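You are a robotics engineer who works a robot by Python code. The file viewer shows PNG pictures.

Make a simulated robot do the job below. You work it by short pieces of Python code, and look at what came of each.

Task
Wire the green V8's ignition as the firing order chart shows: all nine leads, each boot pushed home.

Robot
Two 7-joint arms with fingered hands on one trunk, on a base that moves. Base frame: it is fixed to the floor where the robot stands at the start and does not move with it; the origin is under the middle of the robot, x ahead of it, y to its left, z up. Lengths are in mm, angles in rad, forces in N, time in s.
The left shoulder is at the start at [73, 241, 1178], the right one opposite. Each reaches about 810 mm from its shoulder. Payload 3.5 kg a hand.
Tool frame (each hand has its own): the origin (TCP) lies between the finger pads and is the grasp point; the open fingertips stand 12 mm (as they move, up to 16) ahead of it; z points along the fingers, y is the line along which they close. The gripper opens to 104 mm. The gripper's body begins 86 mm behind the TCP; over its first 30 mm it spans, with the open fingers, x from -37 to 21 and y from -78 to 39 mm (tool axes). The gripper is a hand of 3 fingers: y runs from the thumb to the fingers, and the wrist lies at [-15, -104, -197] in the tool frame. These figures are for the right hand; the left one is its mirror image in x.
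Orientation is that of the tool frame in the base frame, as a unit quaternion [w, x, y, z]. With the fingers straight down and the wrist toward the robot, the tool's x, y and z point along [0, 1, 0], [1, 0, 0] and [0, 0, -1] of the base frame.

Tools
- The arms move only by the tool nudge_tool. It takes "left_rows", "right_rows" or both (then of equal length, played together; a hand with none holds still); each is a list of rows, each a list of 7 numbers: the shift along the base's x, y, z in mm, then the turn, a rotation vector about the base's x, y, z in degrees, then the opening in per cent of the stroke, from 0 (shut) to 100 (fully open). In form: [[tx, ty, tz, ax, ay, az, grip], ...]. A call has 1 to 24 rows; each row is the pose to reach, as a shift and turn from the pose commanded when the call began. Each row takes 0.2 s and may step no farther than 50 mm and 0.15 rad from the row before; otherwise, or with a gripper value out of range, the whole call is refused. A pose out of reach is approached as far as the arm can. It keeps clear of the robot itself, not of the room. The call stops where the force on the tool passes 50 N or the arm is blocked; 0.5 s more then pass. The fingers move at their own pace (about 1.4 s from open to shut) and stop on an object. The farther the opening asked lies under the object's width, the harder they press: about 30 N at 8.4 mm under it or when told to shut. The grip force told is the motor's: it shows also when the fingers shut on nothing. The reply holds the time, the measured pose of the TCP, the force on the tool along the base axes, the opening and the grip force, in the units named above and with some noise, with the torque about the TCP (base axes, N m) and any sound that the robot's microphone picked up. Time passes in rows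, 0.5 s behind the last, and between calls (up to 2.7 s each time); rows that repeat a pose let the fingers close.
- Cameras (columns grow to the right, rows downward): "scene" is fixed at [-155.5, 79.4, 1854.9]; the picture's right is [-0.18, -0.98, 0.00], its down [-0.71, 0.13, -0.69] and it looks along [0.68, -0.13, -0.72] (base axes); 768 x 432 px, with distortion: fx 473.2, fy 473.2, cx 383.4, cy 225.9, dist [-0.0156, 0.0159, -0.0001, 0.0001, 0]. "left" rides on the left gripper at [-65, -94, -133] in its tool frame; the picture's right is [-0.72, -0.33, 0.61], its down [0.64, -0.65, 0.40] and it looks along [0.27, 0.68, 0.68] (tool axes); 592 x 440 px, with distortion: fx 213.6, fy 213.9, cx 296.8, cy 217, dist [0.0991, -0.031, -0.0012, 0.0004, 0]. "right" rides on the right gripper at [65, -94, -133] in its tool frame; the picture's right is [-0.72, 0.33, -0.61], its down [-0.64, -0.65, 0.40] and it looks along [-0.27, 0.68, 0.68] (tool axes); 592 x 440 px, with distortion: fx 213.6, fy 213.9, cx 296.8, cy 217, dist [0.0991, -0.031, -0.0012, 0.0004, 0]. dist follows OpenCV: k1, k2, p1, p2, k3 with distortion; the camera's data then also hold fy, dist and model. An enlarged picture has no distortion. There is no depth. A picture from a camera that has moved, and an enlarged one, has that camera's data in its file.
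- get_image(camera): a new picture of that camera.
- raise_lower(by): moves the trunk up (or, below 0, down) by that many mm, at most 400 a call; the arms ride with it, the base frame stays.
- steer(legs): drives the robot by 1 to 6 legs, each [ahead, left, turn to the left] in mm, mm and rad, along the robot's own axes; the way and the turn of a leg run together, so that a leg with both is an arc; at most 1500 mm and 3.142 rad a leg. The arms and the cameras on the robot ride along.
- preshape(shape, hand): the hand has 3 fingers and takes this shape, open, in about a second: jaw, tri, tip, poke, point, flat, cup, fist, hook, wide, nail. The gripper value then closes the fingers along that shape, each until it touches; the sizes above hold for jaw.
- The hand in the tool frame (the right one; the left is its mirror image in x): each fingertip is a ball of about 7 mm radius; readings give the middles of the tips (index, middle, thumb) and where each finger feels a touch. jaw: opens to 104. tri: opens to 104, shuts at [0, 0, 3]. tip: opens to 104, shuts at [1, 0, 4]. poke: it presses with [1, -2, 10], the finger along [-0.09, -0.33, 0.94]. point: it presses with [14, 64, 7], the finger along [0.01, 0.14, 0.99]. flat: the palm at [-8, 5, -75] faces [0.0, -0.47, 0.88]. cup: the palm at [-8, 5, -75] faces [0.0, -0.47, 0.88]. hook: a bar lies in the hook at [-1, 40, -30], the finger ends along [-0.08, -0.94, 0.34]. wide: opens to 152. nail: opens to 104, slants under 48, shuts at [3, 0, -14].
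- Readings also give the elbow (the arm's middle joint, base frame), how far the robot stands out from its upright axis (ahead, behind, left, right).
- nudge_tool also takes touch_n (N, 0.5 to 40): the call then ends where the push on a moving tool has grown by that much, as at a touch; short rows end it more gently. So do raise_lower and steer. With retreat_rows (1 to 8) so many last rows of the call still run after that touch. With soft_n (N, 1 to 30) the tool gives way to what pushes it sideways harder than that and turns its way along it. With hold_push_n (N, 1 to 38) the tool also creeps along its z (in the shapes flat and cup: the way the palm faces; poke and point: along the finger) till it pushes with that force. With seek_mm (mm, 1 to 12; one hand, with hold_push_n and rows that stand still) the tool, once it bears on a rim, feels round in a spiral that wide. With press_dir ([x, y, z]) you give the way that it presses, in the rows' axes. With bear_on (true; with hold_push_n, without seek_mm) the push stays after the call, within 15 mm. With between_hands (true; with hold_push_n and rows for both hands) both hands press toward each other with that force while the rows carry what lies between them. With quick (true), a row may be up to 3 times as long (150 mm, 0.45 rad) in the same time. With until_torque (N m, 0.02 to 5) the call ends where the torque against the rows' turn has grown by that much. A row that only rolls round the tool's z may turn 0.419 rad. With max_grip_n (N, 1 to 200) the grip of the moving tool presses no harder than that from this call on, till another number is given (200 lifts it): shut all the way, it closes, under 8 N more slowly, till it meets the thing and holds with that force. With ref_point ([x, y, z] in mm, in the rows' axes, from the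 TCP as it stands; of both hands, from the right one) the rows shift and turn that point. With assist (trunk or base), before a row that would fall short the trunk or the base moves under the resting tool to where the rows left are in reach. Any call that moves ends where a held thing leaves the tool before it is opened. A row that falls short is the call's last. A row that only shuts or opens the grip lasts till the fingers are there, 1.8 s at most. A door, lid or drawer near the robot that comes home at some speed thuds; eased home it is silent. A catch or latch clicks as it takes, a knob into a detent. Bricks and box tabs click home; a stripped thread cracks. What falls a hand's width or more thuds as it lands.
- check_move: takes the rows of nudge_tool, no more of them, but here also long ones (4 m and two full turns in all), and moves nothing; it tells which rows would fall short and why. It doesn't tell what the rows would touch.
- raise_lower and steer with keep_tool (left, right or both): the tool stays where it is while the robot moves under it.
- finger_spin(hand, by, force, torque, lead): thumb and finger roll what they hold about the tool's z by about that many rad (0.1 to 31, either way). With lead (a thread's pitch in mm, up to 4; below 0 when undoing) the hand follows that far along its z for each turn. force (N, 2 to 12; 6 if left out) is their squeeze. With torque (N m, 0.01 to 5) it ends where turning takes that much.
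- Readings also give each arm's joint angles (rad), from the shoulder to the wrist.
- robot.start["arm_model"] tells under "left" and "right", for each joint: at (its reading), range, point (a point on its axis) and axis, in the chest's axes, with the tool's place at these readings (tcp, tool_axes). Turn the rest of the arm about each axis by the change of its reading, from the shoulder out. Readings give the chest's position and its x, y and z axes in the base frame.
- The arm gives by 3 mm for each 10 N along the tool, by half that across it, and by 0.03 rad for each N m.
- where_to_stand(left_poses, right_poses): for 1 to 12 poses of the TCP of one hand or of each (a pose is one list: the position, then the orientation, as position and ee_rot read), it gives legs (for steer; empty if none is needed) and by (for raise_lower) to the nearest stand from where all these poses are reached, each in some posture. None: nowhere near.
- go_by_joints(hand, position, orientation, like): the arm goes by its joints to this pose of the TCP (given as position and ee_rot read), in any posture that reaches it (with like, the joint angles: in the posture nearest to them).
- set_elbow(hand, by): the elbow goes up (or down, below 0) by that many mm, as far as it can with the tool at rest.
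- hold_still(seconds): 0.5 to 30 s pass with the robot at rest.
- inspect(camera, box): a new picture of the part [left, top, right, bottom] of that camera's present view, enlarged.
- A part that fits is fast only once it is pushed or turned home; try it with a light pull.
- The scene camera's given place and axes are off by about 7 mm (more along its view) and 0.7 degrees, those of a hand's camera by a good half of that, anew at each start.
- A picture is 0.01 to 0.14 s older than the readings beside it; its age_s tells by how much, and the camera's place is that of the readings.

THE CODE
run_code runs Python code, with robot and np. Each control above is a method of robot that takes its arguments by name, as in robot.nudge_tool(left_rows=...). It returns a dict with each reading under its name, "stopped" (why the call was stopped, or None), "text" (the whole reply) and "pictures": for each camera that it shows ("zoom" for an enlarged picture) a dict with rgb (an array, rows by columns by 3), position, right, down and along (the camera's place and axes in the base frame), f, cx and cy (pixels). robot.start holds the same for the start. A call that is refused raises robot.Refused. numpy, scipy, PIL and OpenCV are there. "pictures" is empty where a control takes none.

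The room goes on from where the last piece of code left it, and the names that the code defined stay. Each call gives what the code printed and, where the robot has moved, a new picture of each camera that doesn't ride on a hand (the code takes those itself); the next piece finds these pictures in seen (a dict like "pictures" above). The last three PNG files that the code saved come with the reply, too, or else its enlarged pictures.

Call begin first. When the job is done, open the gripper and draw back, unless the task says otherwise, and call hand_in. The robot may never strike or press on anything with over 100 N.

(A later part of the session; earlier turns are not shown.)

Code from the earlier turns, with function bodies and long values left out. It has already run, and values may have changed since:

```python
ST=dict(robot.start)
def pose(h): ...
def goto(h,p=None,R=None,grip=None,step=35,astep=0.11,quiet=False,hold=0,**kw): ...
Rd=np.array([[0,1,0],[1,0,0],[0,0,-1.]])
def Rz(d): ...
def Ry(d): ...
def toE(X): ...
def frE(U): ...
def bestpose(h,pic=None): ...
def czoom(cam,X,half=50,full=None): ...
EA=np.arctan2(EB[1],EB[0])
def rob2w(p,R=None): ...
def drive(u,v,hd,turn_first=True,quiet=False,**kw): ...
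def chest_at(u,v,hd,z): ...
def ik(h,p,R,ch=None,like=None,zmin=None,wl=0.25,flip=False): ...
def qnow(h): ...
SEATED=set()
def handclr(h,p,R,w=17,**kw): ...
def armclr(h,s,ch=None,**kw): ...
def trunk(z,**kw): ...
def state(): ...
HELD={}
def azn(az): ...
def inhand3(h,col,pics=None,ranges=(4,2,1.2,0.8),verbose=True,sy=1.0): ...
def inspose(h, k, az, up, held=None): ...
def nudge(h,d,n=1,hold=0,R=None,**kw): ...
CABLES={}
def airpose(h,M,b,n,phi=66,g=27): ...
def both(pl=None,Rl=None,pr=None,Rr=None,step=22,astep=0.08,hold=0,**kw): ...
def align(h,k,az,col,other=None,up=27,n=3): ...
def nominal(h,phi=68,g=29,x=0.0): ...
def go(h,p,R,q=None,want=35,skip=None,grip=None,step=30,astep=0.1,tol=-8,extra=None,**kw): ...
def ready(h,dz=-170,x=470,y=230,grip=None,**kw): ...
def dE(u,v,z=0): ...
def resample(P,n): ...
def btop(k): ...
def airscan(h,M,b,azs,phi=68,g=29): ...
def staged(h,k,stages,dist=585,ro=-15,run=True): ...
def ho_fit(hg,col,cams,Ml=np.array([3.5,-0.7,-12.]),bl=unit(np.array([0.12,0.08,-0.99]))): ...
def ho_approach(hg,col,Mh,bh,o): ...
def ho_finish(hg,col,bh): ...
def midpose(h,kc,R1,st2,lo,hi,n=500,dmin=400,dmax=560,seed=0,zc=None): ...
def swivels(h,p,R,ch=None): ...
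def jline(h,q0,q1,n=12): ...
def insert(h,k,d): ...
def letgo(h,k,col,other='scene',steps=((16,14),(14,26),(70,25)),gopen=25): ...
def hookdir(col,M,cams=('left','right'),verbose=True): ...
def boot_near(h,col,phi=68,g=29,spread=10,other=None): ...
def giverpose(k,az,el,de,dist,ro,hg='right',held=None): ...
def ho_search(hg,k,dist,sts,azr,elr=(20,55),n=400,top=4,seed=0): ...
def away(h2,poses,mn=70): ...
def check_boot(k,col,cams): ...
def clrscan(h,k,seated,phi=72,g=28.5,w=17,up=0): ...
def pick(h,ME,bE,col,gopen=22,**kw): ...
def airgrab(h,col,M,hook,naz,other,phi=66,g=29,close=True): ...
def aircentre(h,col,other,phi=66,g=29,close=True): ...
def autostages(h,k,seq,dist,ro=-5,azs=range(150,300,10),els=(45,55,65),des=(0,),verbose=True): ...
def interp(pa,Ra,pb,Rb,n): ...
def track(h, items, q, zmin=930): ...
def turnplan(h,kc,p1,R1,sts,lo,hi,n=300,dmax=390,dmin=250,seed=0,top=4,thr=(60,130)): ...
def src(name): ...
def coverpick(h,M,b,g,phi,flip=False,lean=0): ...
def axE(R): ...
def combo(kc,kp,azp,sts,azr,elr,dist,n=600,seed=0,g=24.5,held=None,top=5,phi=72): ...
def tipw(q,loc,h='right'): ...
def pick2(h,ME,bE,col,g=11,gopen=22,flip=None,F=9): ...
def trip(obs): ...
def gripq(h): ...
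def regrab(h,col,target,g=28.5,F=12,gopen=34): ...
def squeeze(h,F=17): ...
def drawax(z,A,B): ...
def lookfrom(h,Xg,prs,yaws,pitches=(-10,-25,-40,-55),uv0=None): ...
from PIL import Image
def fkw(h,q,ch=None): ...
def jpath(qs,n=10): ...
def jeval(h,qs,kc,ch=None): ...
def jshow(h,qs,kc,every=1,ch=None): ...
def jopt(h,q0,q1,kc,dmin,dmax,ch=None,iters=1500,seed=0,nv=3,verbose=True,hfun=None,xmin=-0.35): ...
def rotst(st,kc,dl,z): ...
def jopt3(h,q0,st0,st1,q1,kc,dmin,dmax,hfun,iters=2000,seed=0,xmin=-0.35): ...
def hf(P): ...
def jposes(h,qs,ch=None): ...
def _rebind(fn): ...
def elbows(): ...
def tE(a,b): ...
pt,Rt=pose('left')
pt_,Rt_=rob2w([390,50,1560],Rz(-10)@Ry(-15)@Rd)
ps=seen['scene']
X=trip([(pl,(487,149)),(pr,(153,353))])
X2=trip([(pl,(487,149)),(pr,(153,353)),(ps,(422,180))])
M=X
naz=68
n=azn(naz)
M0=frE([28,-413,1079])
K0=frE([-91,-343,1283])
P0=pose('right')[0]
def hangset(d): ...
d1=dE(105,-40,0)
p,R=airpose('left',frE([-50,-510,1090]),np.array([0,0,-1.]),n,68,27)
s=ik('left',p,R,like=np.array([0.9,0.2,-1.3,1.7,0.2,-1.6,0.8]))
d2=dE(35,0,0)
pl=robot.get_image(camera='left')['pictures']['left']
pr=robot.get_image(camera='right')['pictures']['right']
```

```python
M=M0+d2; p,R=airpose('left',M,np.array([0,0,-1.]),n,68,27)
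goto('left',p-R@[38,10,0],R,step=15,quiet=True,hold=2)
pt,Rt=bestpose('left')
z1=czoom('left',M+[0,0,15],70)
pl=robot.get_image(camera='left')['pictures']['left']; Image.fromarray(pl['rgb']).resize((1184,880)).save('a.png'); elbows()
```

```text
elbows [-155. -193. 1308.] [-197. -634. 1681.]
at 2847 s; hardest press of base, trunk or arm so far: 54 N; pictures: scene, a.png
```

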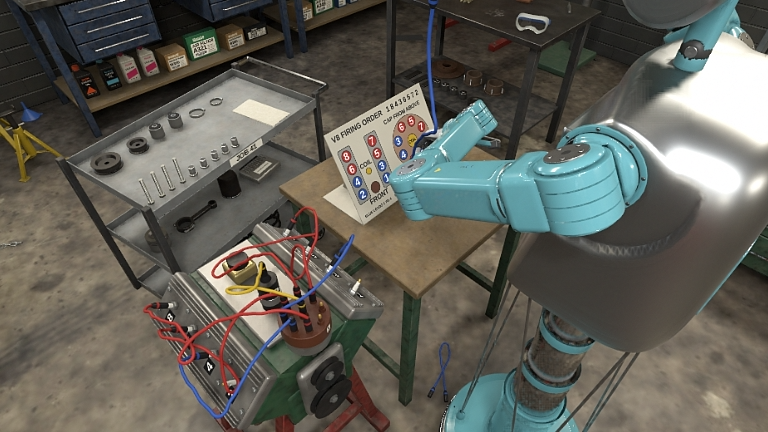

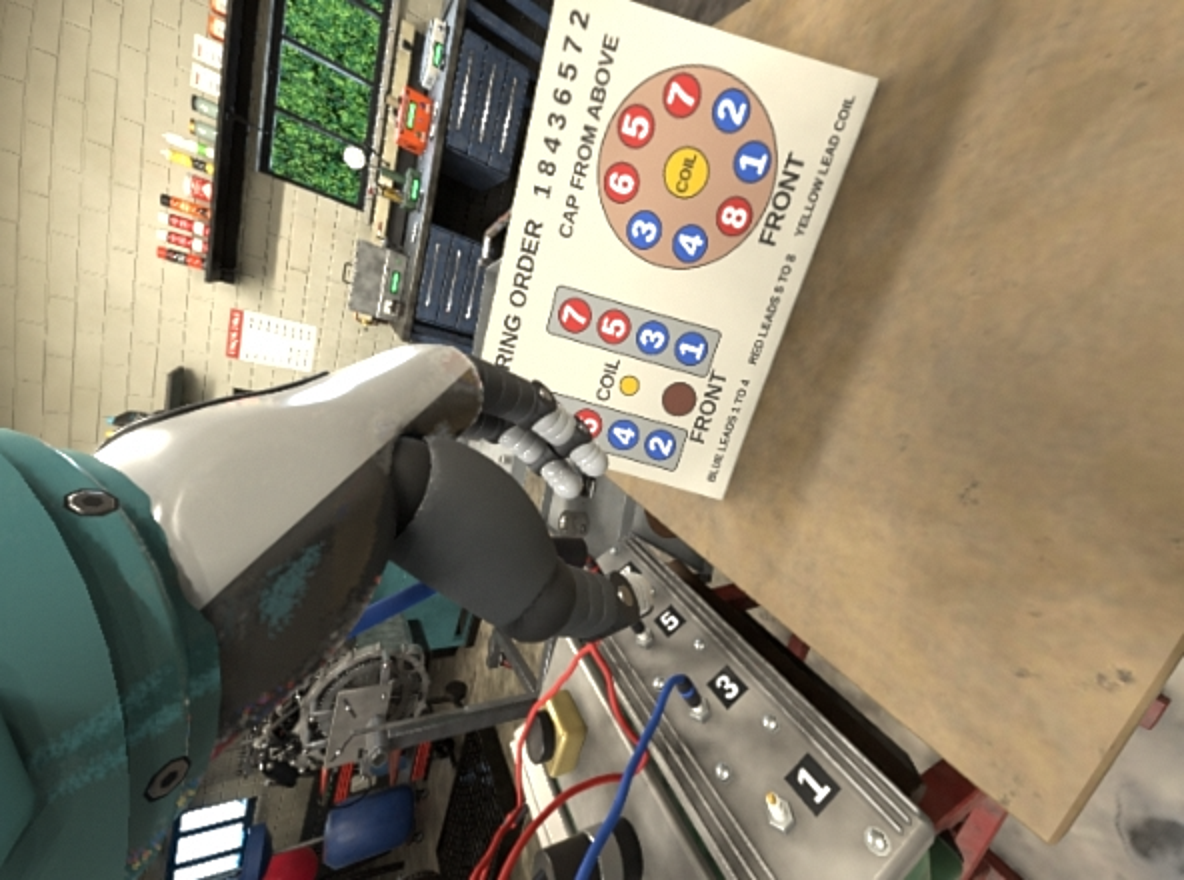

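```python
Xa=trip([(pl,(293,277)),(pr,(153,353))]); print(toE(Xa),toE(M)); M=Xa
nm=nominal('left',68,27); e=Rt.T@(M-pt)-nm[0]; print(e)
nudge('left',Rt@[0,e[1],e[2]],n=2)
nudge('left',Rt@[e[0]-1,0,0],n=4,hold=4)
pt,Rt=bestpose('left'); HELD['left']=(Rt.T@(M-pt),Rt.T@np.array([0,0,-1.]))
fb=boot_near('left','blue',68,27,other=None)
CABLES.pop('hang',None)
```

```text
[  60.949 -413.78  1081.71 ] [  63. -413. 1079.]
[39.303  6.823 -1.855]
  err [-5.2  1.4 -8. ] axis [-0.36  0.01  0.93] edges 58 60 E [  58.9 -420.  1086.4]
at 2850 s; hardest press of base, trunk or arm so far: 54 N; pictures: scene, 4334_zoom.png
```

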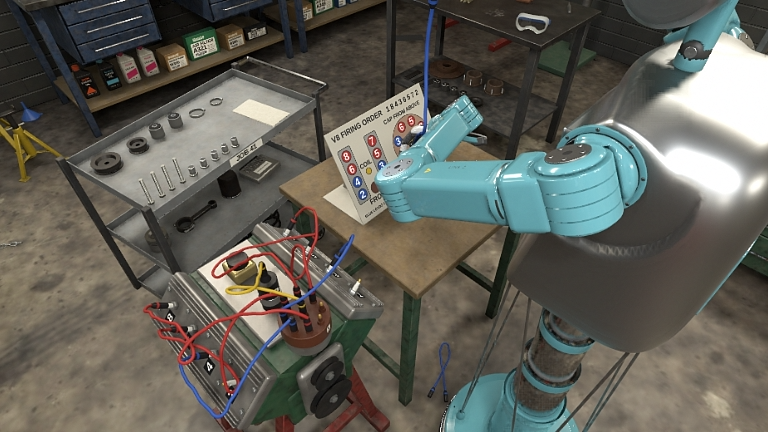

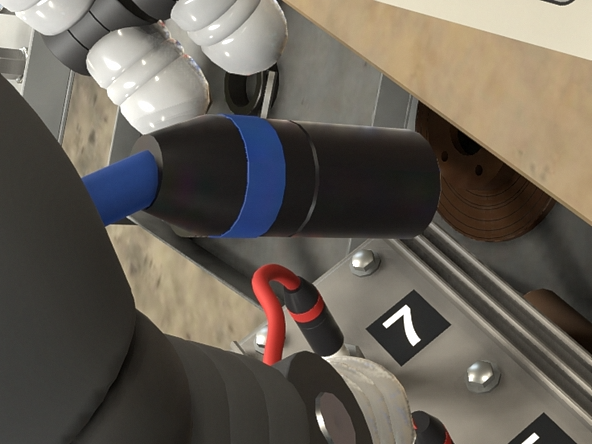

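```python
r=regrab('left','blue',(-1.0,0,-1.8),g=27)
print(gripq('left'),HELD['left'],ST['left_fingertips'],ST['right_touch'],ST['right_grip_width'])
```

```text
err [-11.5  -0.6 -10.1] axis [-0.37  0.01  0.93] edges 58 61 E [  54.2 -425.8 1085.9]
  err [5.4 5.2 0.3] axis [-0.34  0.02  0.94] edges 56 61 E [  62.4 -420.5 1086.4]
  err [-3.9  1.6 -0.3] axis [-0.36  0.    0.93] edges 58 59 E [  62.4 -424.  1085.3]
  err [-1.7  0.2 -5.8] axis [-0.35  0.02  0.94] edges 58 61 E [  63.5 -426.  1087.5]
  5N (7.8, [1.5, 0.8], 1.2) [[-4.5, 6.8, 5.1], [5.9, 8.0, 3.7], [-0.3, -7.4, 2.8]]
  12N (6.8, [1.1, 1.9], 0.7) [[-5.1, 7.0, 4.9], [6.7, 7.7, 4.2], [0.3, -6.1, 3.2]]
  left mouth [-6.7 -0.1 30.1] axis [-0.252 -0.028  0.967] held at s=27.2 c [0.2 0.7 3.8] edges 38 39 moved 4.8 mm 9.5 deg
(6.8, [1.1, 1.9], 0.7) (array([-6.677, -0.108, 30.069]), array([-0.252, -0.028,  0.967])) [[-8.7, 9.5, 3.5], [8.0, 12.3, 4.4], [0.1, -12.1, 3.2]] [[-0.2, 8.5, 3.9], None, [1.4, -6.5, 3.4]] 8.8
at 2865 s; hardest press of base, trunk or arm so far: 54 N; pictures: scene, 4344_zoom.png, 4347_zoom.png, 4353_zoom.png
```

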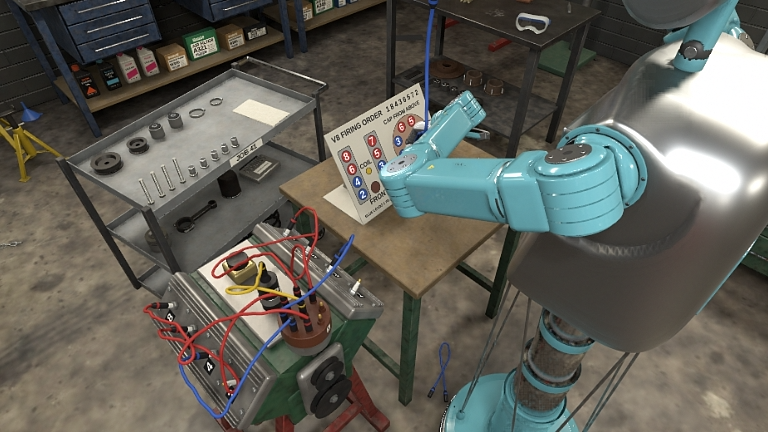

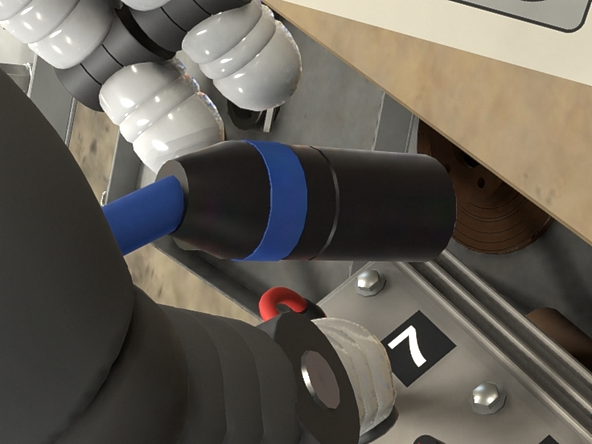

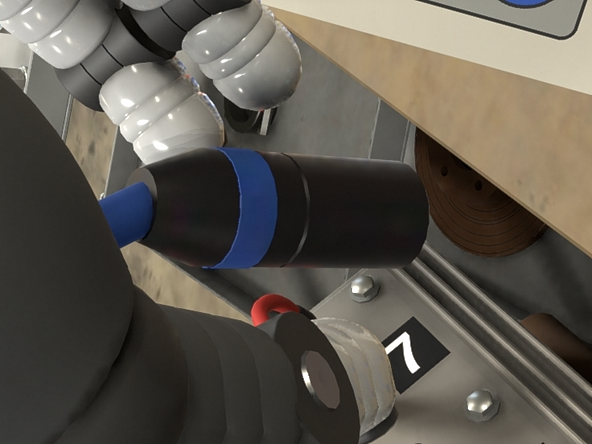

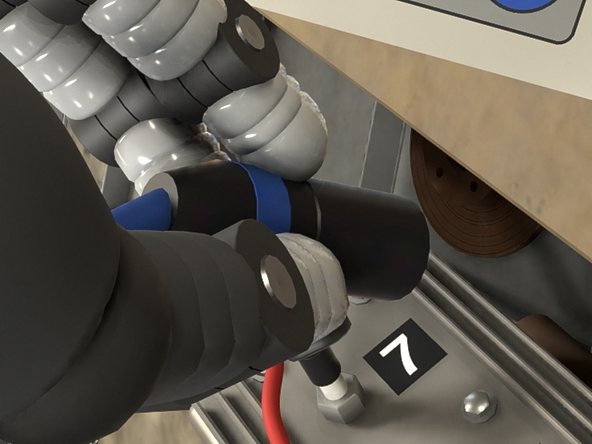

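```python
squeeze('left',14)
k='c2'; az=277
off=pose('right')[0]-pose('left')[0]; offr=Rz(-np.degrees(EA))@off; print(offr)
for st in [(-400,300,-42,1425),(-420,250,-38,1425),(-380,330,-48,1425),(-420,250,-38,1390),(-430,200,-32,1400)]:
    ch=chest_at(*st); p,R=inspose('left',k,az,0); p6,R6=inspose('left',k,az,70)
    s=ik('left',p,R,ch=ch,like=qnow('left')); s6=ik('left',p6,R6,ch=ch,like=qnow('left'))
    pr_=p+Rz(np.degrees(EA)-61)@offr+[0,0,-15]; Rr_=Rz(np.degrees(EA)+st[2])@Rz(0)@Ry(-15)@Rd
    sr=ik('right',pr_,Rr_,ch=ch,like=qnow('right'))
    print(st,'%.2f %.2f %.2f'%(s['score'],s6['score'],sr['score']),s['q'].round(1),sr['q'].round(1),toE(pr_).round(0),np.round(handclr('left',p,R),1),round(armclr('left',s,ch=ch)))
```

```text
ask 14 got 13.7 (7.1, [1.6, 1.8], 0.9)
[-71.486  52.297 445.8  ]
(-400, 300, -42, 1425) 0.29 0.32 0.28 [ 0.8  0.2 -1.2  1.3  0.3 -0.9  0.4] [ 2.1  0.  -1.6  1.6  1.2 -1.5  1.6] [  -7.   49. 1414.] [ 7.4 43.8] 102
(-420, 250, -38, 1425) 0.29 0.31 0.22 [ 0.7  0.3 -1.2  1.4  0.3 -0.9  0.3] [ 2.1 -0.  -1.6  1.6  1.2 -1.5  1.6] [  -7.   49. 1414.] [ 7.4 43.8] 102
(-380, 330, -48, 1425) 0.31 0.34 0.24 [ 0.7  0.2 -1.1  1.3  0.2 -1.   0.4] [ 2.1 -0.  -1.6  1.6  1.2 -1.5  1.6] [  -7.   49. 1414.] [ 7.4 43.8] 102
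(-420, 250, -38, 1390) 0.30 0.33 0.24 [ 0.8  0.3 -1.2  1.5  0.4 -1.   0.4] [ 2.2 -0.  -1.6  1.5  1.3 -1.6  1.6] [  -7.   49. 1414.] [ 7.4 43.8] 102
(-430, 200, -32, 1400) 0.29 0.31 0.24 [ 0.8  0.4 -1.3  1.6  0.4 -0.9  0.3] [ 2.2 -0.  -1.6  1.6  1.2 -1.6  1.6] [  -7.   49. 1414.] [ 7.4 43.8] 102
at 2866 s; hardest press of base, trunk or arm so far: 54 N; pictures: scene
```

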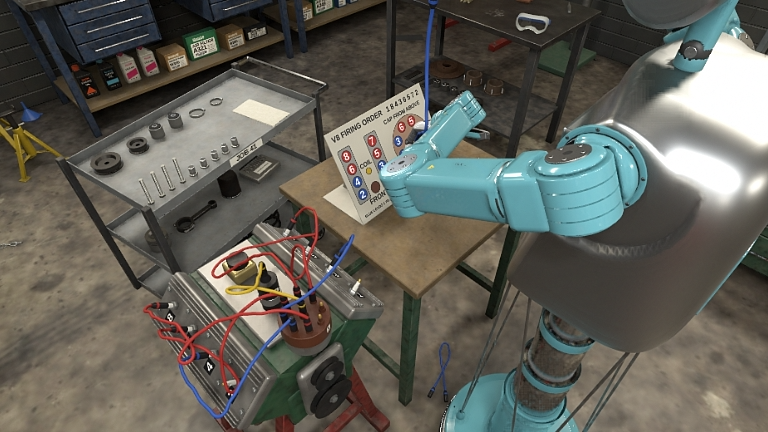

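```python
pl_,Rl_=pose('left'); pr_,Rr_=pose('right')
both(pl_+[0,0,15],Rl_,pr_+[0,0,0],Rr_)
drive(-560,-100,-10,turn_first=False)
drive(-520,250,-36,turn_first=False)
drive(-400,300,-42,turn_first=False)
trunk(1415,keep_tool='both')
print(gripq('left')); state()
```

```text
stance [-561.695  -97.599   -9.393] stop None t 2870.2 [('left_touch', [[-3.3, 7.0, 3.8], [7.4, 8.3, 3.5], [1.4, -6.2, 2.9]]), ('right_touch', [[0.1, 8.5, 4.3], None, [0.9, -7.0, 3.2]]), ('hardest press of base, trunk or arm so far', '54 N'), ('stops so far', 1)]
stance [-523.613  242.932  -35.921] stop None t 2873.9 [('left_touch', [[-5.1, 6.0, 4.7], [6.9, 8.1, 2.7], [0.9, -6.0, 2.7]]), ('right_touch', [[-0.7, 7.8, 3.9], None, [1.5, -7.0, 3.5]]), ('hardest press of base, trunk or arm so far', '54 N'), ('stops so far', 1)]
stance [-401.476  296.463  -42.453] stop None t 2876.1 [('left_touch', [[-4.7, 6.4, 4.1], [7.3, 8.1, 2.0], [-0.1, -5.8, 2.8]]), ('right_touch', [[-0.5, 7.5, 4.3], None, [1.7, -7.1, 3.4]]), ('hardest press of base, trunk or arm so far', '54 N'), ('stops so far', 1)]
  * left_touch [[-5.0, 7.5, 5.0], [6.8, 7.8, 2.8], [-0.4, -7.5, 3.2]]
  * right_touch [[-0.2, 7.6, 3.7], None, [0.9, -7.0, 3.0]]
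  * hardest press of base, trunk or arm so far 54 N
  * stops so far 1
(7.3, [1.1, 1.2], 0.3)
t 2878 stance [-401.  296.  -43.] chest z 1413.5
  L E [ -37.9  -39.8 1133.3] F [-0.3, 0.6, 0.5] w 7.3 gf 9.7 q [ 1.16  0.11 -1.37  1.59  0.41 -1.61  0.81]
  R E [ -53.8   48.1 1562. ] F [0.7, -0.7, -0.4] w 8.9 gf 7.7 q [ 2.44 -0.03 -1.5   1.3   1.47 -1.76  1.44]
at 2878 s; hardest press of base, trunk or arm so far: 54 N; pictures: scene
```

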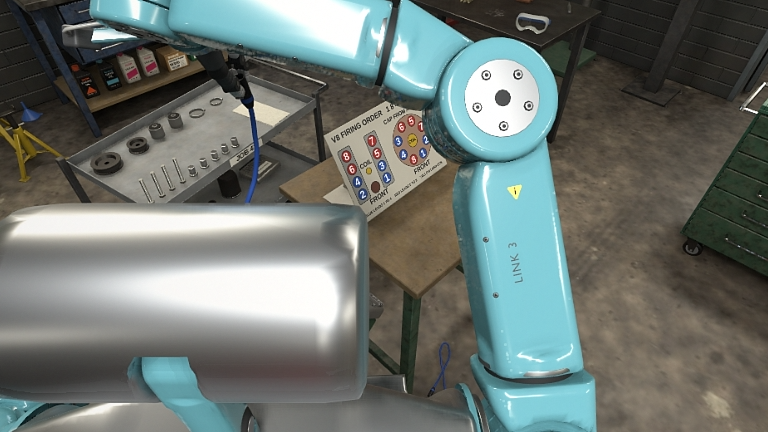

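```python
squeeze('left',14)
p,R=inspose('left',k,az,65)
pr_=p+Rz(np.degrees(EA)-58)@offr+[0,0,-15]; Rr_=Rz(np.degrees(EA)-42)@Ry(-15)@Rd
both(p,R,pr_,Rr_,step=12,astep=0.05)
print(gripq('left')); state()
pl=robot.get_image(camera='left')['pictures']['left']; Image.fromarray(pl['rgb']).resize((1184,880)).save('a.png')
f=inhand3('left','blue')
```

```text
ask 14 got 10.7 (7.1, [1.6, 1.5], 1.3)
  ask 18 got 14.2 (7.3, [2.1, 2.3], 1.7)
(7.3, [2.4, 2.1], 1.7)
t 2881 stance [-401.  296.  -43.] chest z 1413.8
  L E [ -16.8  -38.8 1049. ] F [-0.6, -0.4, 0.1] w 7.3 gf 14.5 q [ 1.02  0.3  -1.39  1.54  0.46 -1.08  0.56]
  R E [ -12.2   48.4 1479. ] F [-0.2, 0.2, -0.4] w 8.9 gf 8.1 q [ 2.28  0.   -1.57  1.47  1.35 -1.55  1.47]
  left mouth [-3.5  1.1 30.5] axis [-0.173  0.003  0.985] held at s=27.6 c [1.3 1.  3.3] edges 33 36 moved 3.4 mm 5.0 deg
at 2882 s; hardest press of base, trunk or arm so far: 54 N; pictures: scene, a.png
```

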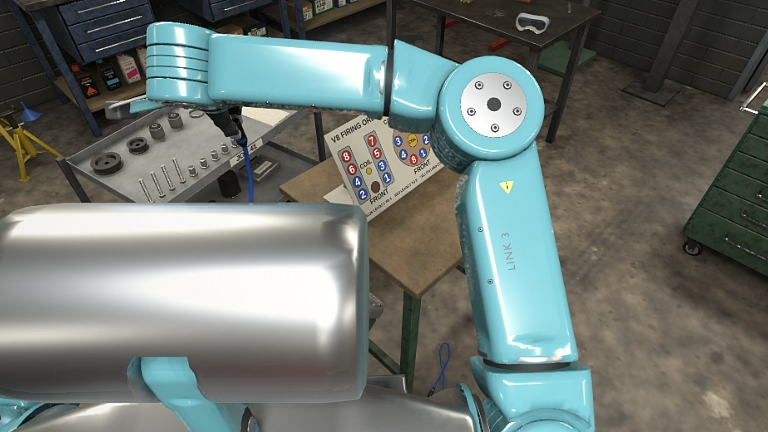

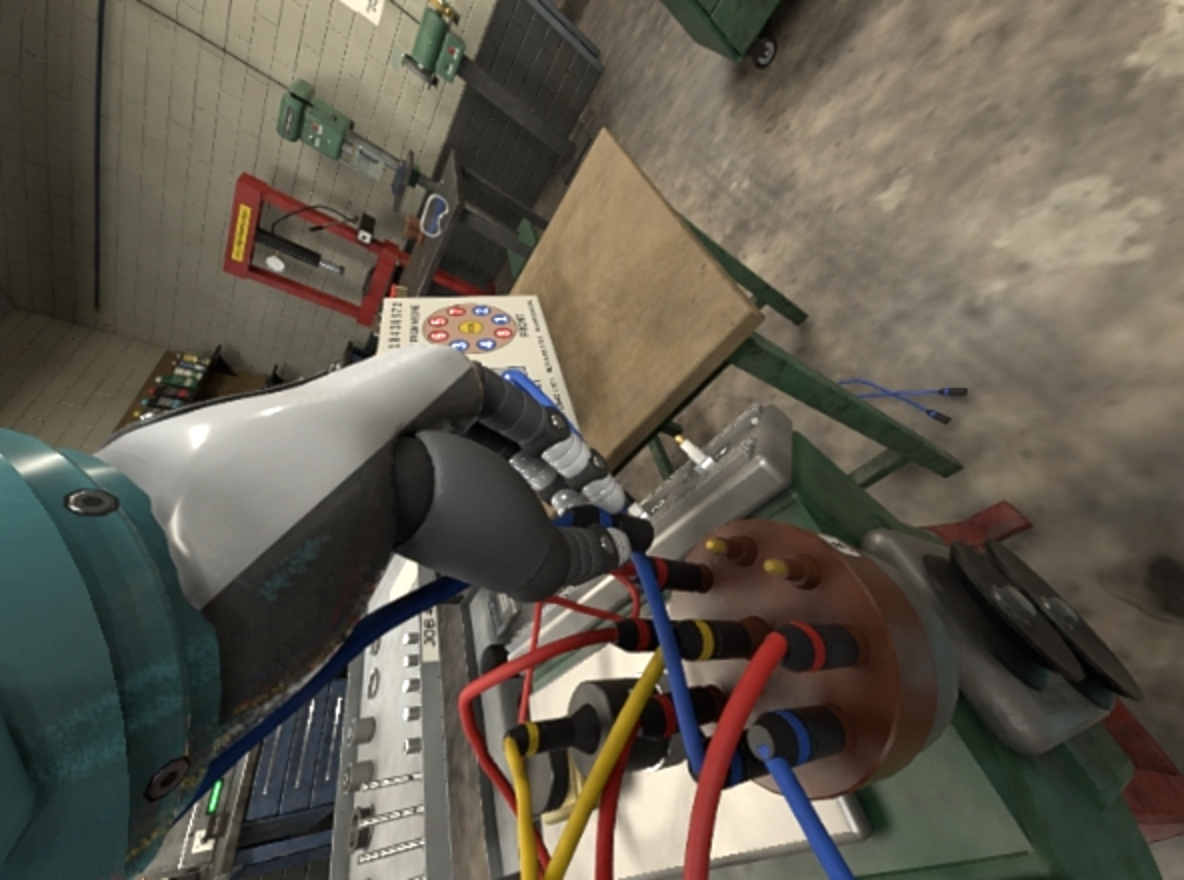

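```python
for a in (270,277,284):
    p,R=inspose('left',k,a,0); print(a,np.round(handclr('left',p,R),1),np.round(handclr('left',p,R,w=24),1),round(ik('left',p,R,like=qnow('left'))['score'],2))
p,R=inspose('left',k,az,38)
both(p,R,pose('right')[0]+[0,0,-32],pose('right')[1],step=10,astep=0.05)
f,d,ok=align('left',k,az,'blue',None,up=27,n=4)
print(ok,d,gripq('left'))
```

```text
270 [ 6.5 41.6] [ 5.3 41.6] 0.35
277 [ 7.7 40.3] [ 8.2 40.3] 0.37
284 [ 7.3 39. ] [ 8.6 39. ] 0.37
  register ['c2', 'c1'] [-0.13  0.72 -0.17]
  left mouth [-3.3  0.5 29.8] axis [-0.166 -0.001  0.986] held at s=27.1 c [1.2 0.6 3.1] edges 34 35 moved 0.9 mm 0.4 deg
  lateral [-0.8 -0.4  0. ] up 38.0 tilt 0.3
  register ['c1'] [-0.03  0.01 -0.02]
  left mouth [-4.5  0.6 29.3] axis [-0.18   0.009  0.984] held at s=26.4 c [0.3 0.4 3.3] edges 35 36 moved 1.3 mm 1.0 deg
  lateral [-0.8  0.2  0. ] up 26.9 tilt 0.7
  register ['c2', 'c1'] [-0.    0.51  0.79]
  left mouth [-3.6  0.7 29.9] axis [-0.15   0.005  0.989] held at s=26.8 c [0.4 0.6 3.3] edges 34 35 moved 1.1 mm 1.8 deg
  lateral [0.7 0.7 0. ] up 28.3 tilt 1.1
  register ['c1'] [0.11 0.28 0.06]
  left mouth [-3.5  0.5 30.3] axis [-0.15  -0.001  0.989] held at s=27.4 c [0.6 0.5 3.2] edges 36 36 moved 0.4 mm 0.3 deg
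  lateral [-0.3 -0.3  0. ] up 25.9 tilt 1.1
True [0.114 0.284 0.063] (6.2, [1.5, 1.5], 2.1)
at 2886 s; hardest press of base, trunk or arm so far: 54 N; pictures: scene, 4384_zoom.png, 4387_zoom.png, 4389_zoom.png
```

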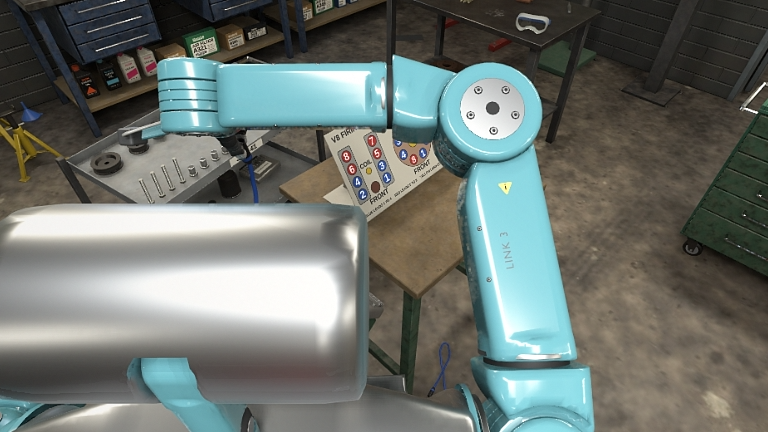

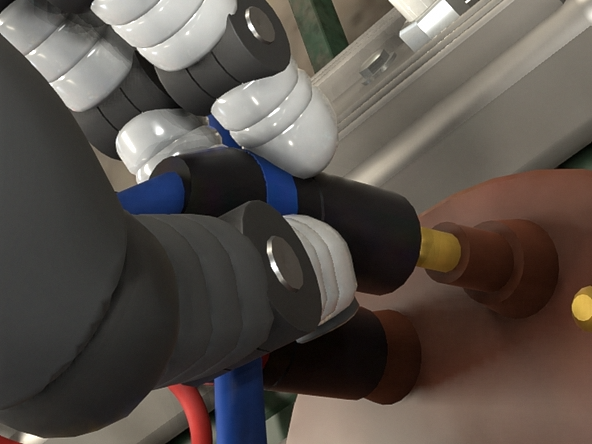

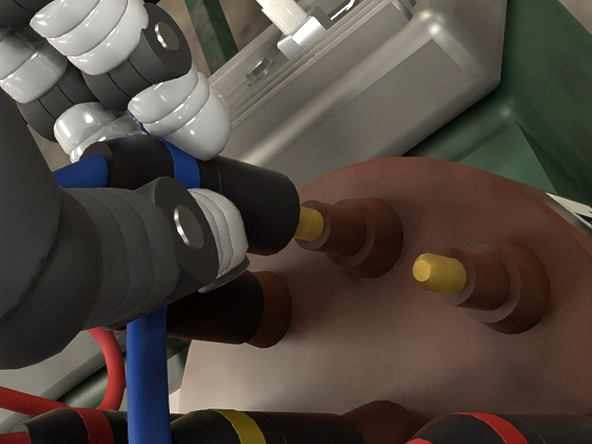

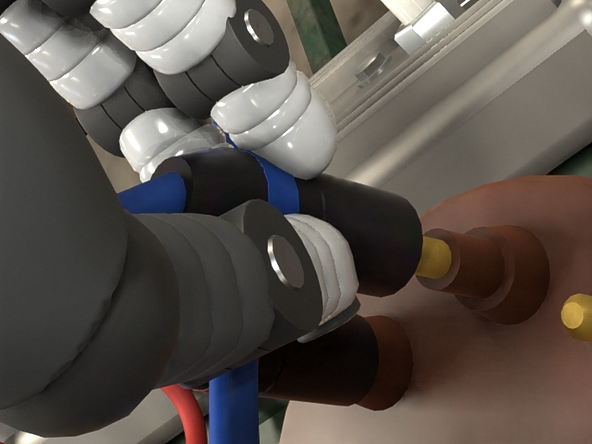

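```python
nudge('right',[0,0,-25],n=2)
snap,up,F0=insert('left',k,d)
print(snap,up,F0)
```

```text
up 13.5 lat [-0.6  0.1  0. ] Fax 2.5 Flat [-0.5  1.2  0. ] w 6.3  []
  up 11.3 lat [ 0.3 -0.4  0. ] Fax 4.8 Flat [-2.   0.5  0. ] w 6.3  []
  up 8.4 lat [-0.2  1.   0. ] Fax 6.7 Flat [-1.2  0.1  0. ] w 6.4  []
  up 6.5 lat [-0.5  0.4  0. ] Fax 10.7 Flat [-1.4  1.   0. ] w 6.4  []
  grip 6.4 19.0 [[-4.9, 6.1, 4.4], [6.2, 8.4, 3.0], [-0.1, -5.8, 2.4]]
  up 5.2 lat [-0.4 -1.2  0. ] Fax 15.4 Flat [-2.5  1.7  0. ] w 6.2  []
  HEARD snap
  up 0.8 lat [-0.1 -0.9  0. ] Fax 14.8 Flat [-2.8  1.3  0. ] w 6.3  [('heard', 'snap')]
   [[-4.9, 6.3, 3.5], [5.8, 8.1, 3.5], [0.2, -6.0, 2.7]] 19.4
snap True
t 2897 stance [-402.  296.  -43.] chest z 1414.0
  L E [-19.3 -38.7 984.5] F [-3.3, -0.3, 4.1] w 6.4 gf 18.2 q [ 0.96  0.26 -1.41  1.34  0.53 -0.9   0.5 ]
  R E [ -12.9   48.4 1422.1] F [0.1, 0.2, -0.6] w 7.9 gf 8.3 q [ 2.2   0.02 -1.62  1.61  1.26 -1.52  1.6 ]
True 6.452382544252419 [-0.58  0.41  1.3 ]
at 2897 s; hardest press of base, trunk or arm so far: 54 N; pictures: scene, a.png
```

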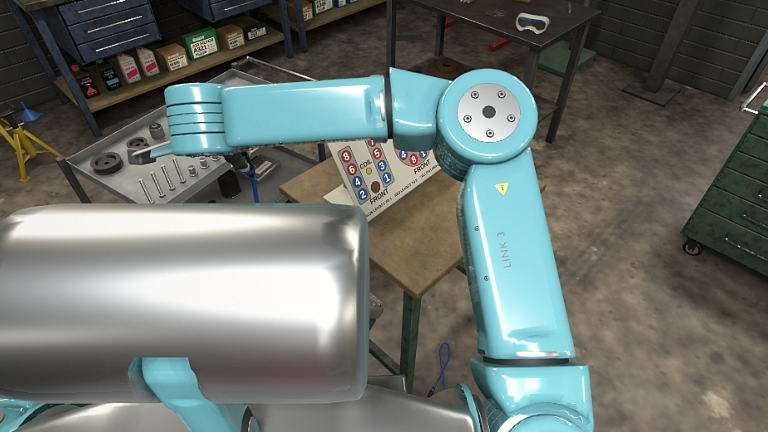

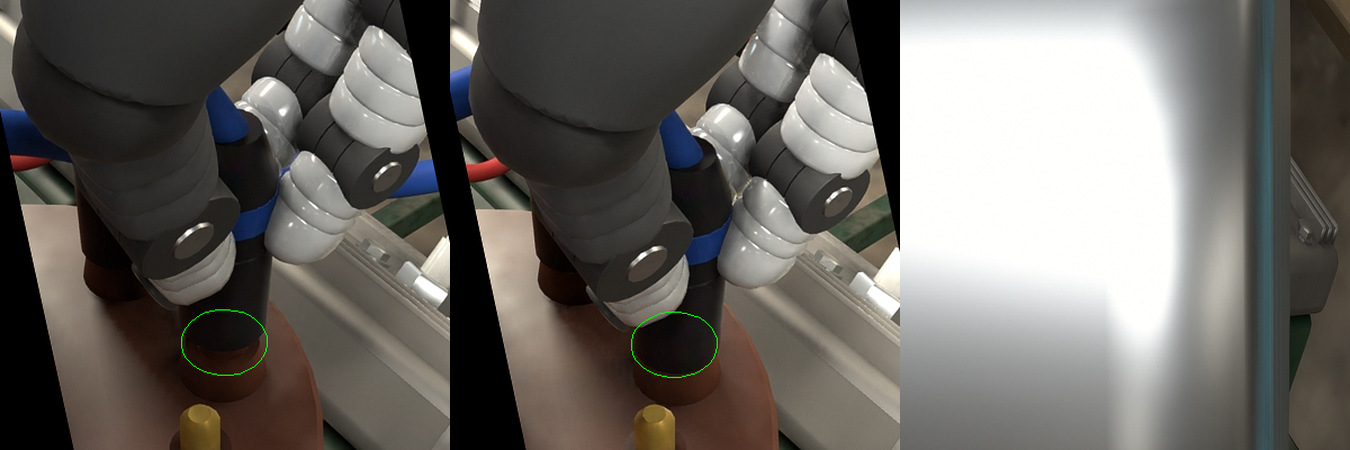

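```python
letgo('left',k,'blue',None,gopen=22)
print(SEATED); state(); elbows()
pl=robot.get_image(camera='left')['pictures']['left']; Image.fromarray(pl['rgb']).resize((1184,880)).save('a.png')
pr=robot.get_image(camera='right')['pictures']['right']; Image.fromarray(pr['rgb']).resize((1184,880)).save('b.png')
```

```text
standing: up 1.2 tilt [-0.   1.1  0. ] edges 56 58
  way out [[9.0, 43.0], [14.0, 65.0], [33.0, 96.0]]
  ['hardest press of base, trunk or arm so far: 54 N', 'stops so far: 1'] [-0.7, 0.3, -0.5]   ['hardest press of base, trunk or arm so far: 54 N', 'stops so far: 1'] [-0.9, 0.4, -0.3]   ['hardest press of base, trunk or arm so far: 54 N', 'stops so far: 1'] [-0.1, 0.3, 0.3] 
{'p7', 'c8', 'p4', 'c5', 'c3', 'coil', 'p5', 'c7', 'c2', 'p8', 'p6', 'cc', 'c4', 'p3', 'c6'}
t 2902 stance [-401.  296.  -43.] chest z 1416.2
  L E [ -82.1  -48.7 1084.5] F [-0.1, 0.3, 0.3] w 21.9 gf 0.0 q [ 1.06  0.21 -1.36  1.63  0.56 -1.24  0.62]
  R E [ -12.7   48.4 1421.9] F [0.0, -0.1, -0.9] w 7.8 gf 7.8 q [ 2.2   0.02 -1.62  1.61  1.26 -1.52  1.61]
elbows [  -1.  309. 1265.] [-342.  -48. 1584.]
at 2903 s; hardest press of base, trunk or arm so far: 54 N; pictures: scene, a.png, b.png
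```

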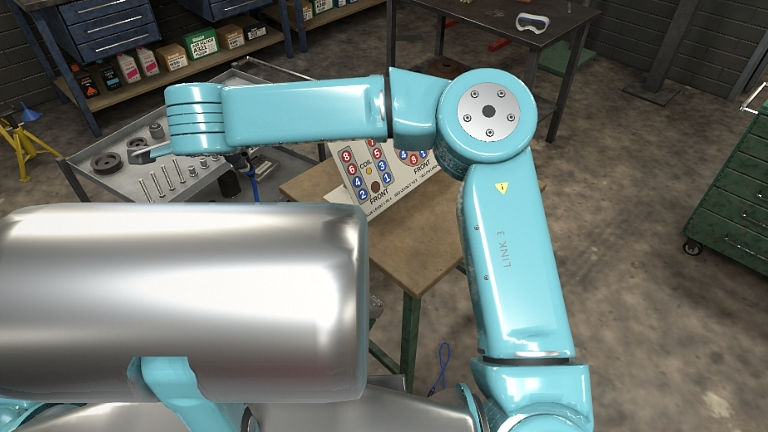

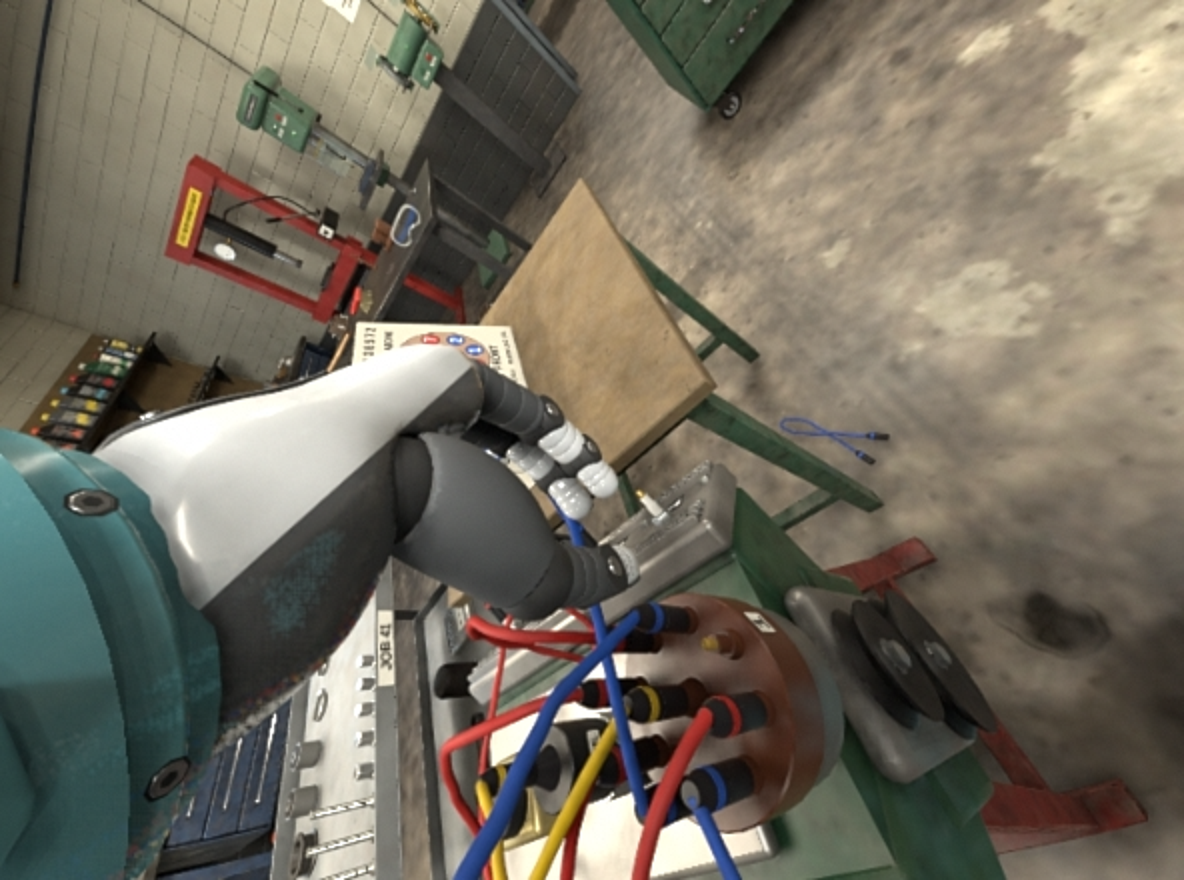

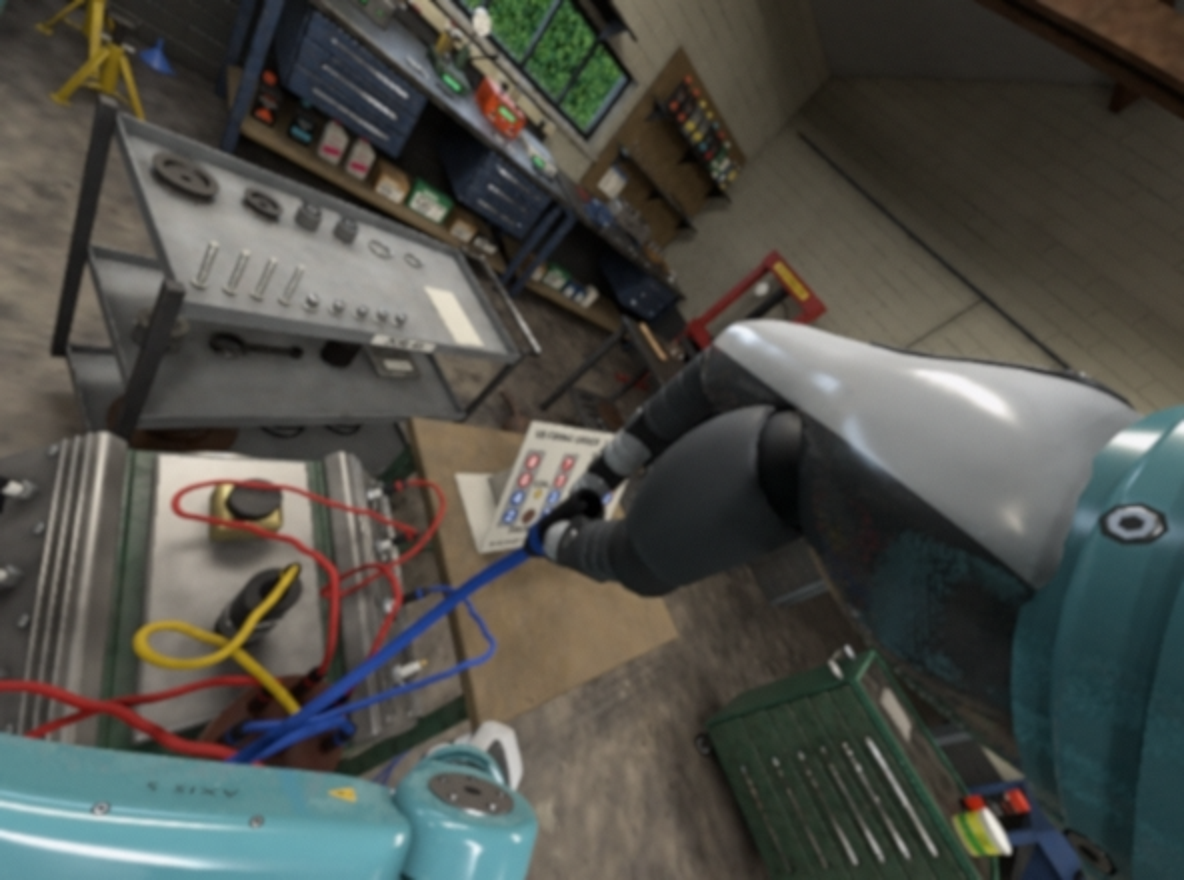

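```python
pr_,Rr_=pose('right')
tgt=frE([30,-30,1440]); s=ik('right',tgt,Rr_,like=qnow('right')); print(s['score'])
goto('right',tgt,Rr_,step=12,quiet=True)
CABLES['up']=np.array([frE(x) for x in resample(np.array([(-16,-40,1000),(-20,40,1190),(30,-30,1440)],float),40)])
goto('left',frE([-150,20,1110]),pose('left')[1],step=20,quiet=True)
r=ready('left',dz=-150,x=430,y=300)
state(); elbows()
pr=robot.get_image(camera='right')['pictures']['right']; Image.fromarray(pr['rgb']).save('b.png')
```

```text
0.3125389928118407
t 2918 stance [-401.  296.  -43.] chest z 1416.6
  L E [ 114.5  227.4 1266.7] F [0.7, -0.5, 0.2] w 21.9 gf 0.1 q [ 0.62  1.44 -0.48  2.25  1.26 -0.87  0.39]
  R E [  31.5  -30.9 1441.3] F [-0.2, 0.0, -1.0] w 7.6 gf 8.5 q [ 2.13  0.05 -1.66  1.34  1.23 -1.39  1.33]
elbows [  17.  647. 1384.] [-340.  -62. 1569.]
at 2918 s; hardest press of base, trunk or arm so far: 54 N; pictures: scene, b.png
```

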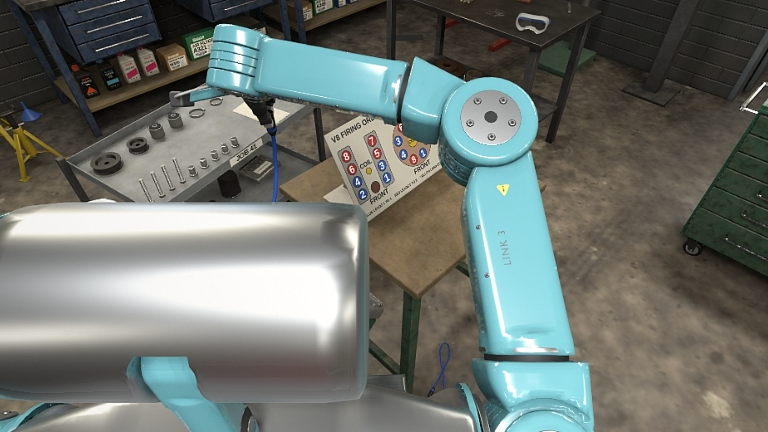

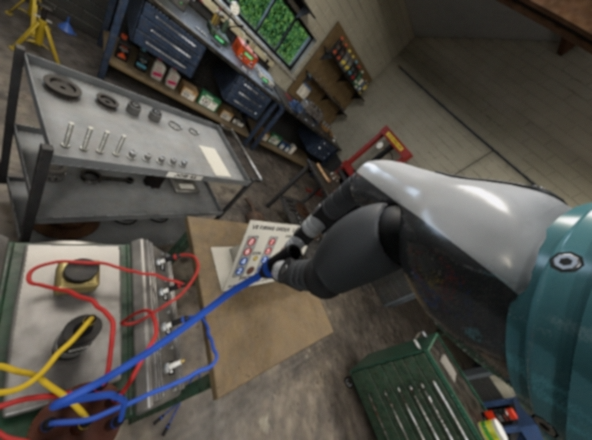

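```python
CABLES.pop('up',None)
sts=[(u,v,hd,z) for u in (0,100,200,300,400) for v in (680,760,820) for hd in (-105,-120,-135,-150) for z in (1200,1250,1300)]
res=combo('c2','p2',230,sts,(75,135),(22,50),440,n=3000,top=8)
for r_ in res[:8]:
    ch=chest_at(*r_['st']); pg,Rg=giverpose('c2',r_['a'],r_['e'],r_['de'],440,r_['ro']); s=ik('right',pg,Rg,ch=ch,like=r_['qg'],wl=2)
    s2=ik('left',*inspose('left','p2',230,0,held=nominal('left',72,24.5)),ch=ch)
    print(r_['st'],toE(s['elbow']).round(0),s2['q'].round(1),round(s2['score'],2))
```

```text
91 stances reach the plug
0.30 (0, 760, -120, 1250) [102.  23.  -5.  42. -10.   8. 152.  74.  74.] [ 1.   0.5 -1.1  2.2  0.7 -0.3 -0.2] [ 0.8  0.6 -0.4  1.5  2.2 -1.6  0.6] [-103.  350. 1172.]
0.30 (0, 760, -120, 1250) [102.  23.  -5.  42.  10.  12. 152.  47.  47.] [ 1.   0.5 -1.1  2.2  0.7 -0.3 -0.2] [ 0.7  0.5 -0.2  1.5  2.2 -1.5  0.3] [-103.  350. 1172.]
0.30 (0, 760, -105, 1200) [132.  22.  -4.  -6.  10.   6. 141.  88.  72.] [ 0.7  0.6 -0.3  1.7  2.4 -0.7 -1.1] [ 1.2  0.1 -0.8  1.   2.2 -0.8  0.1] [-287.  258. 1164.]
0.30 (0, 760, -120, 1250) [116.  34.  -8.   2.  10.   8. 153.  85.  76.] [ 0.9  0.3 -0.7  1.9  1.2 -0.4 -0.2] [ 0.8  0.3 -0.1  1.4  2.  -1.3  0.5] [-174.  283. 1244.]
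0.30 (0, 760, -120, 1250) [116.  34.  -8.   2. -10.  14. 155. 112.  93.] [ 0.9  0.3 -0.7  1.9  1.2 -0.4 -0.2] [ 1.   0.3 -0.1  1.3  1.9 -1.6  0.8] [-174.  283. 1244.]
0.29 (0, 760, -105, 1200) [127.  23.  -5.  19.  30.   7. 140.  64.  51.] [ 0.8  0.7 -0.4  1.7  2.4 -0.8 -1.4] [ 1.1  0.1 -0.7  1.1  2.3 -0.9 -0.3] [-259.  278. 1170.]
0.29 (0, 760, -105, 1200) [135.  28. -10.  11.  10.  11. 139. 110.  94.] [ 1.   0.5 -0.3  1.3  2.4 -1.1 -1.3] [ 1.3  0.  -0.8  0.9  2.2 -0.8  0.2] [-288.  233. 1201.]
0.29 (0, 760, -105, 1200) [132.  22.  -4.  -6. -10.  12. 145. 108.  94.] [ 0.7  0.6 -0.3  1.7  2.4 -0.7 -1.1] [ 1.4  0.1 -0.9  0.8  2.2 -1.   0.4] [-287.  258. 1164.]
(0, 760, -120, 1250) [-437.  705. 1058.] [ 0.1  0.7 -0.8  1.9 -1.1 -1.2  1.1] 0.45
(0, 760, -120, 1250) [-437.  705. 1058.] [ 0.1  0.7 -0.8  1.9 -1.1 -1.2  1.1] 0.45
(0, 760, -105, 1200) [-431.  657.  975.] [ 0.5  0.6 -1.1  1.9 -0.9 -1.2  0.9] 0.45
(0, 760, -120, 1250) [-375.  672. 1030.] [ 0.1  0.7 -0.8  1.9 -1.1 -1.2  1.1] 0.45
(0, 760, -120, 1250) [-375.  672. 1030.] [ 0.1  0.7 -0.8  1.9 -1.1 -1.2  1.1] 0.45
(0, 760, -105, 1200) [-450.  649.  995.] [ 0.5  0.6 -1.1  1.9 -0.9 -1.2  0.9] 0.45
(0, 760, -105, 1200) [-430.  589. 1018.] [ 0.5  0.6 -1.1  1.9 -0.9 -1.2  0.9] 0.45
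(0, 760, -105, 1200) [-431.  657.  975.] [ 0.5  0.6 -1.1  1.9 -0.9 -1.2  0.9] 0.45
at 2918 s; hardest press of base, trunk or arm so far: 54 N; pictures: none, as the robot has not moved
```

```python
seq=[(-390,500,-62),(-250,680,-88),(-100,760,-108),(0,760,-120)]
stages=autostages('right','c2',seq,450,ro=0,azs=range(90,230,10),els=(45,55,65,75))
print(stages)
staged('right','c2',stages,dist=450,ro=0,run=False)
```

```text
(-390, 500, -62) [(np.float64(0.4043123165392286), 180, 75, 0, [0.45, 0.45, 0.43]), (np.float64(0.36044253521157615), 190, 65, 0, [0.38, 0.45, 0.44]), (np.float64(0.35367148970944123), 170, 75, 0, [0.39, 0.45, 0.44])]
(-250, 680, -88) [(np.float64(0.3910699927959549), 150, 65, 0, [0.45, 0.44, 0.43]), (np.float64(0.38513734972771524), 140, 65, 0, [0.44, 0.44, 0.43]), (np.float64(0.3618198736903127), 130, 65, 0, [0.42, 0.43, 0.43])]
(-100, 760, -108) [(np.float64(0.4050228923191409), 130, 45, 0, [0.45, 0.45, 0.44]), (np.float64(0.40493888548080004), 140, 45, 0, [0.45, 0.44, 0.43]), (np.float64(0.39467877792512973), 130, 55, 0, [0.44, 0.44, 0.43])]
(0, 760, -120) [(np.float64(0.4089762451651085), 130, 45, 0, [0.44, 0.43, 0.43]), (np.float64(0.4067608784505145), 120, 45, 0, [0.44, 0.44, 0.43]), (np.float64(0.3960249880805203), 120, 55, 0, [0.43, 0.43, 0.42])]
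[(180, 75, 0, (-390, 500, -62)), (150, 65, 0, (-250, 680, -88)), (130, 45, 0, (-100, 760, -108)), (130, 45, 0, (0, 760, -120))]
180 75 [-135.  -40. 1428.] 0.45 0.43
150 65 [-182.   56. 1401.] 0.45 0.43
130 45 [-220.  203. 1311.] 0.45 0.44
130 45 [-220.  203. 1311.] 0.44 0.43
at 2918 s; hardest press of base, trunk or arm so far: 54 N; pictures: none, as the robot has not moved
```

```python
staged('right','c2',stages[:2],dist=452,ro=0,run=True); elbows()
trunk(1340,keep_tool='right')
staged('right','c2',[(130,48,0,(-100,760,-108))],dist=448,ro=0,run=True); elbows()
ready('left',dz=-80,x=430,y=320)
trunk(1250,keep_tool='right')
staged('right','c2',[(118,38,-5,(0,760,-120))],dist=445,ro=0,run=True); elbows()
state()
```

```text
180 75 [-135.  -40. 1430.] 0.45 0.43
150 65 [-183.   56. 1402.] 0.45 0.43
stance [-387.458  498.638  -61.59 ] stop None t 2928.6 [('right_touch', [[1.1, 8.0, 4.1], None, [1.5, -8.4, 3.8]]), ('hardest press of base, trunk or arm so far', '54 N'), ('stops so far', 1)]
  w 7.4 [0.6, 0.2, -0.6]
stance [-250.207  684.005  -87.716] stop None t 2940.1 [('right_touch', [[1.2, 8.0, 4.5], None, [1.0, -8.1, 3.9]]), ('hardest press of base, trunk or arm so far', '54 N'), ('stops so far', 1)]
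  w 7.3 [0.4, 0.1, -1.1]
elbows [ 291.  625. 1391.] [-526.  346. 1451.]
  * right_touch [[0.7, 8.1, 4.2], None, [1.0, -8.4, 3.7]]
  * hardest press of base, trunk or arm so far 54 N
  * stops so far 1
130 48 [-209.  189. 1326.] 0.45 0.44
stance [ -97.142  757.968 -107.713] stop None t 2951.4 [('right_touch', [[1.3, 8.0, 3.7], None, [2.0, -8.0, 3.7]]), ('hardest press of base, trunk or arm so far', '54 N'), ('stops so far', 1)]
  w 7.3 [-0.7, -0.3, -0.8]
elbows [ 389.  515. 1318.] [-526.  565. 1396.]
  * right_touch [[1.1, 7.7, 3.5], None, [-0.1, -7.9, 4.0]]
  * hardest press of base, trunk or arm so far 54 N
  * stops so far 1
118 38 [-180.  268. 1267.] 0.44 0.44
stance [  -6.952  756.344 -120.203] stop None t 2961.6 [('right_touch', [[0.7, 7.6, 3.9], None, [0.4, -8.2, 3.8]]), ('hardest press of base, trunk or arm so far', '54 N'), ('stops so far', 1)]
  w 7.8 [0.8, 0.5, -0.1]
elbows [ 437.  437. 1300.] [-476.  660. 1177.]
t 2962 stance [  -7.  756. -120.] chest z 1252.5
  L E [  62.6  227.4 1169.3] F [-0.5, 0.2, -1.1] w 21.9 gf 0.1 q [ 0.65  1.74 -0.32  2.26  1.61 -0.79  0.28]
  R E [-181.2  266.6 1265.9] F [0.8, 0.5, -0.1] w 7.8 gf 7.4 q [ 1.36  0.49 -1.18  1.85  0.23 -0.19  1.14]
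at 2962 s; hardest press of base, trunk or arm so far: 54 N; pictures: scene
```

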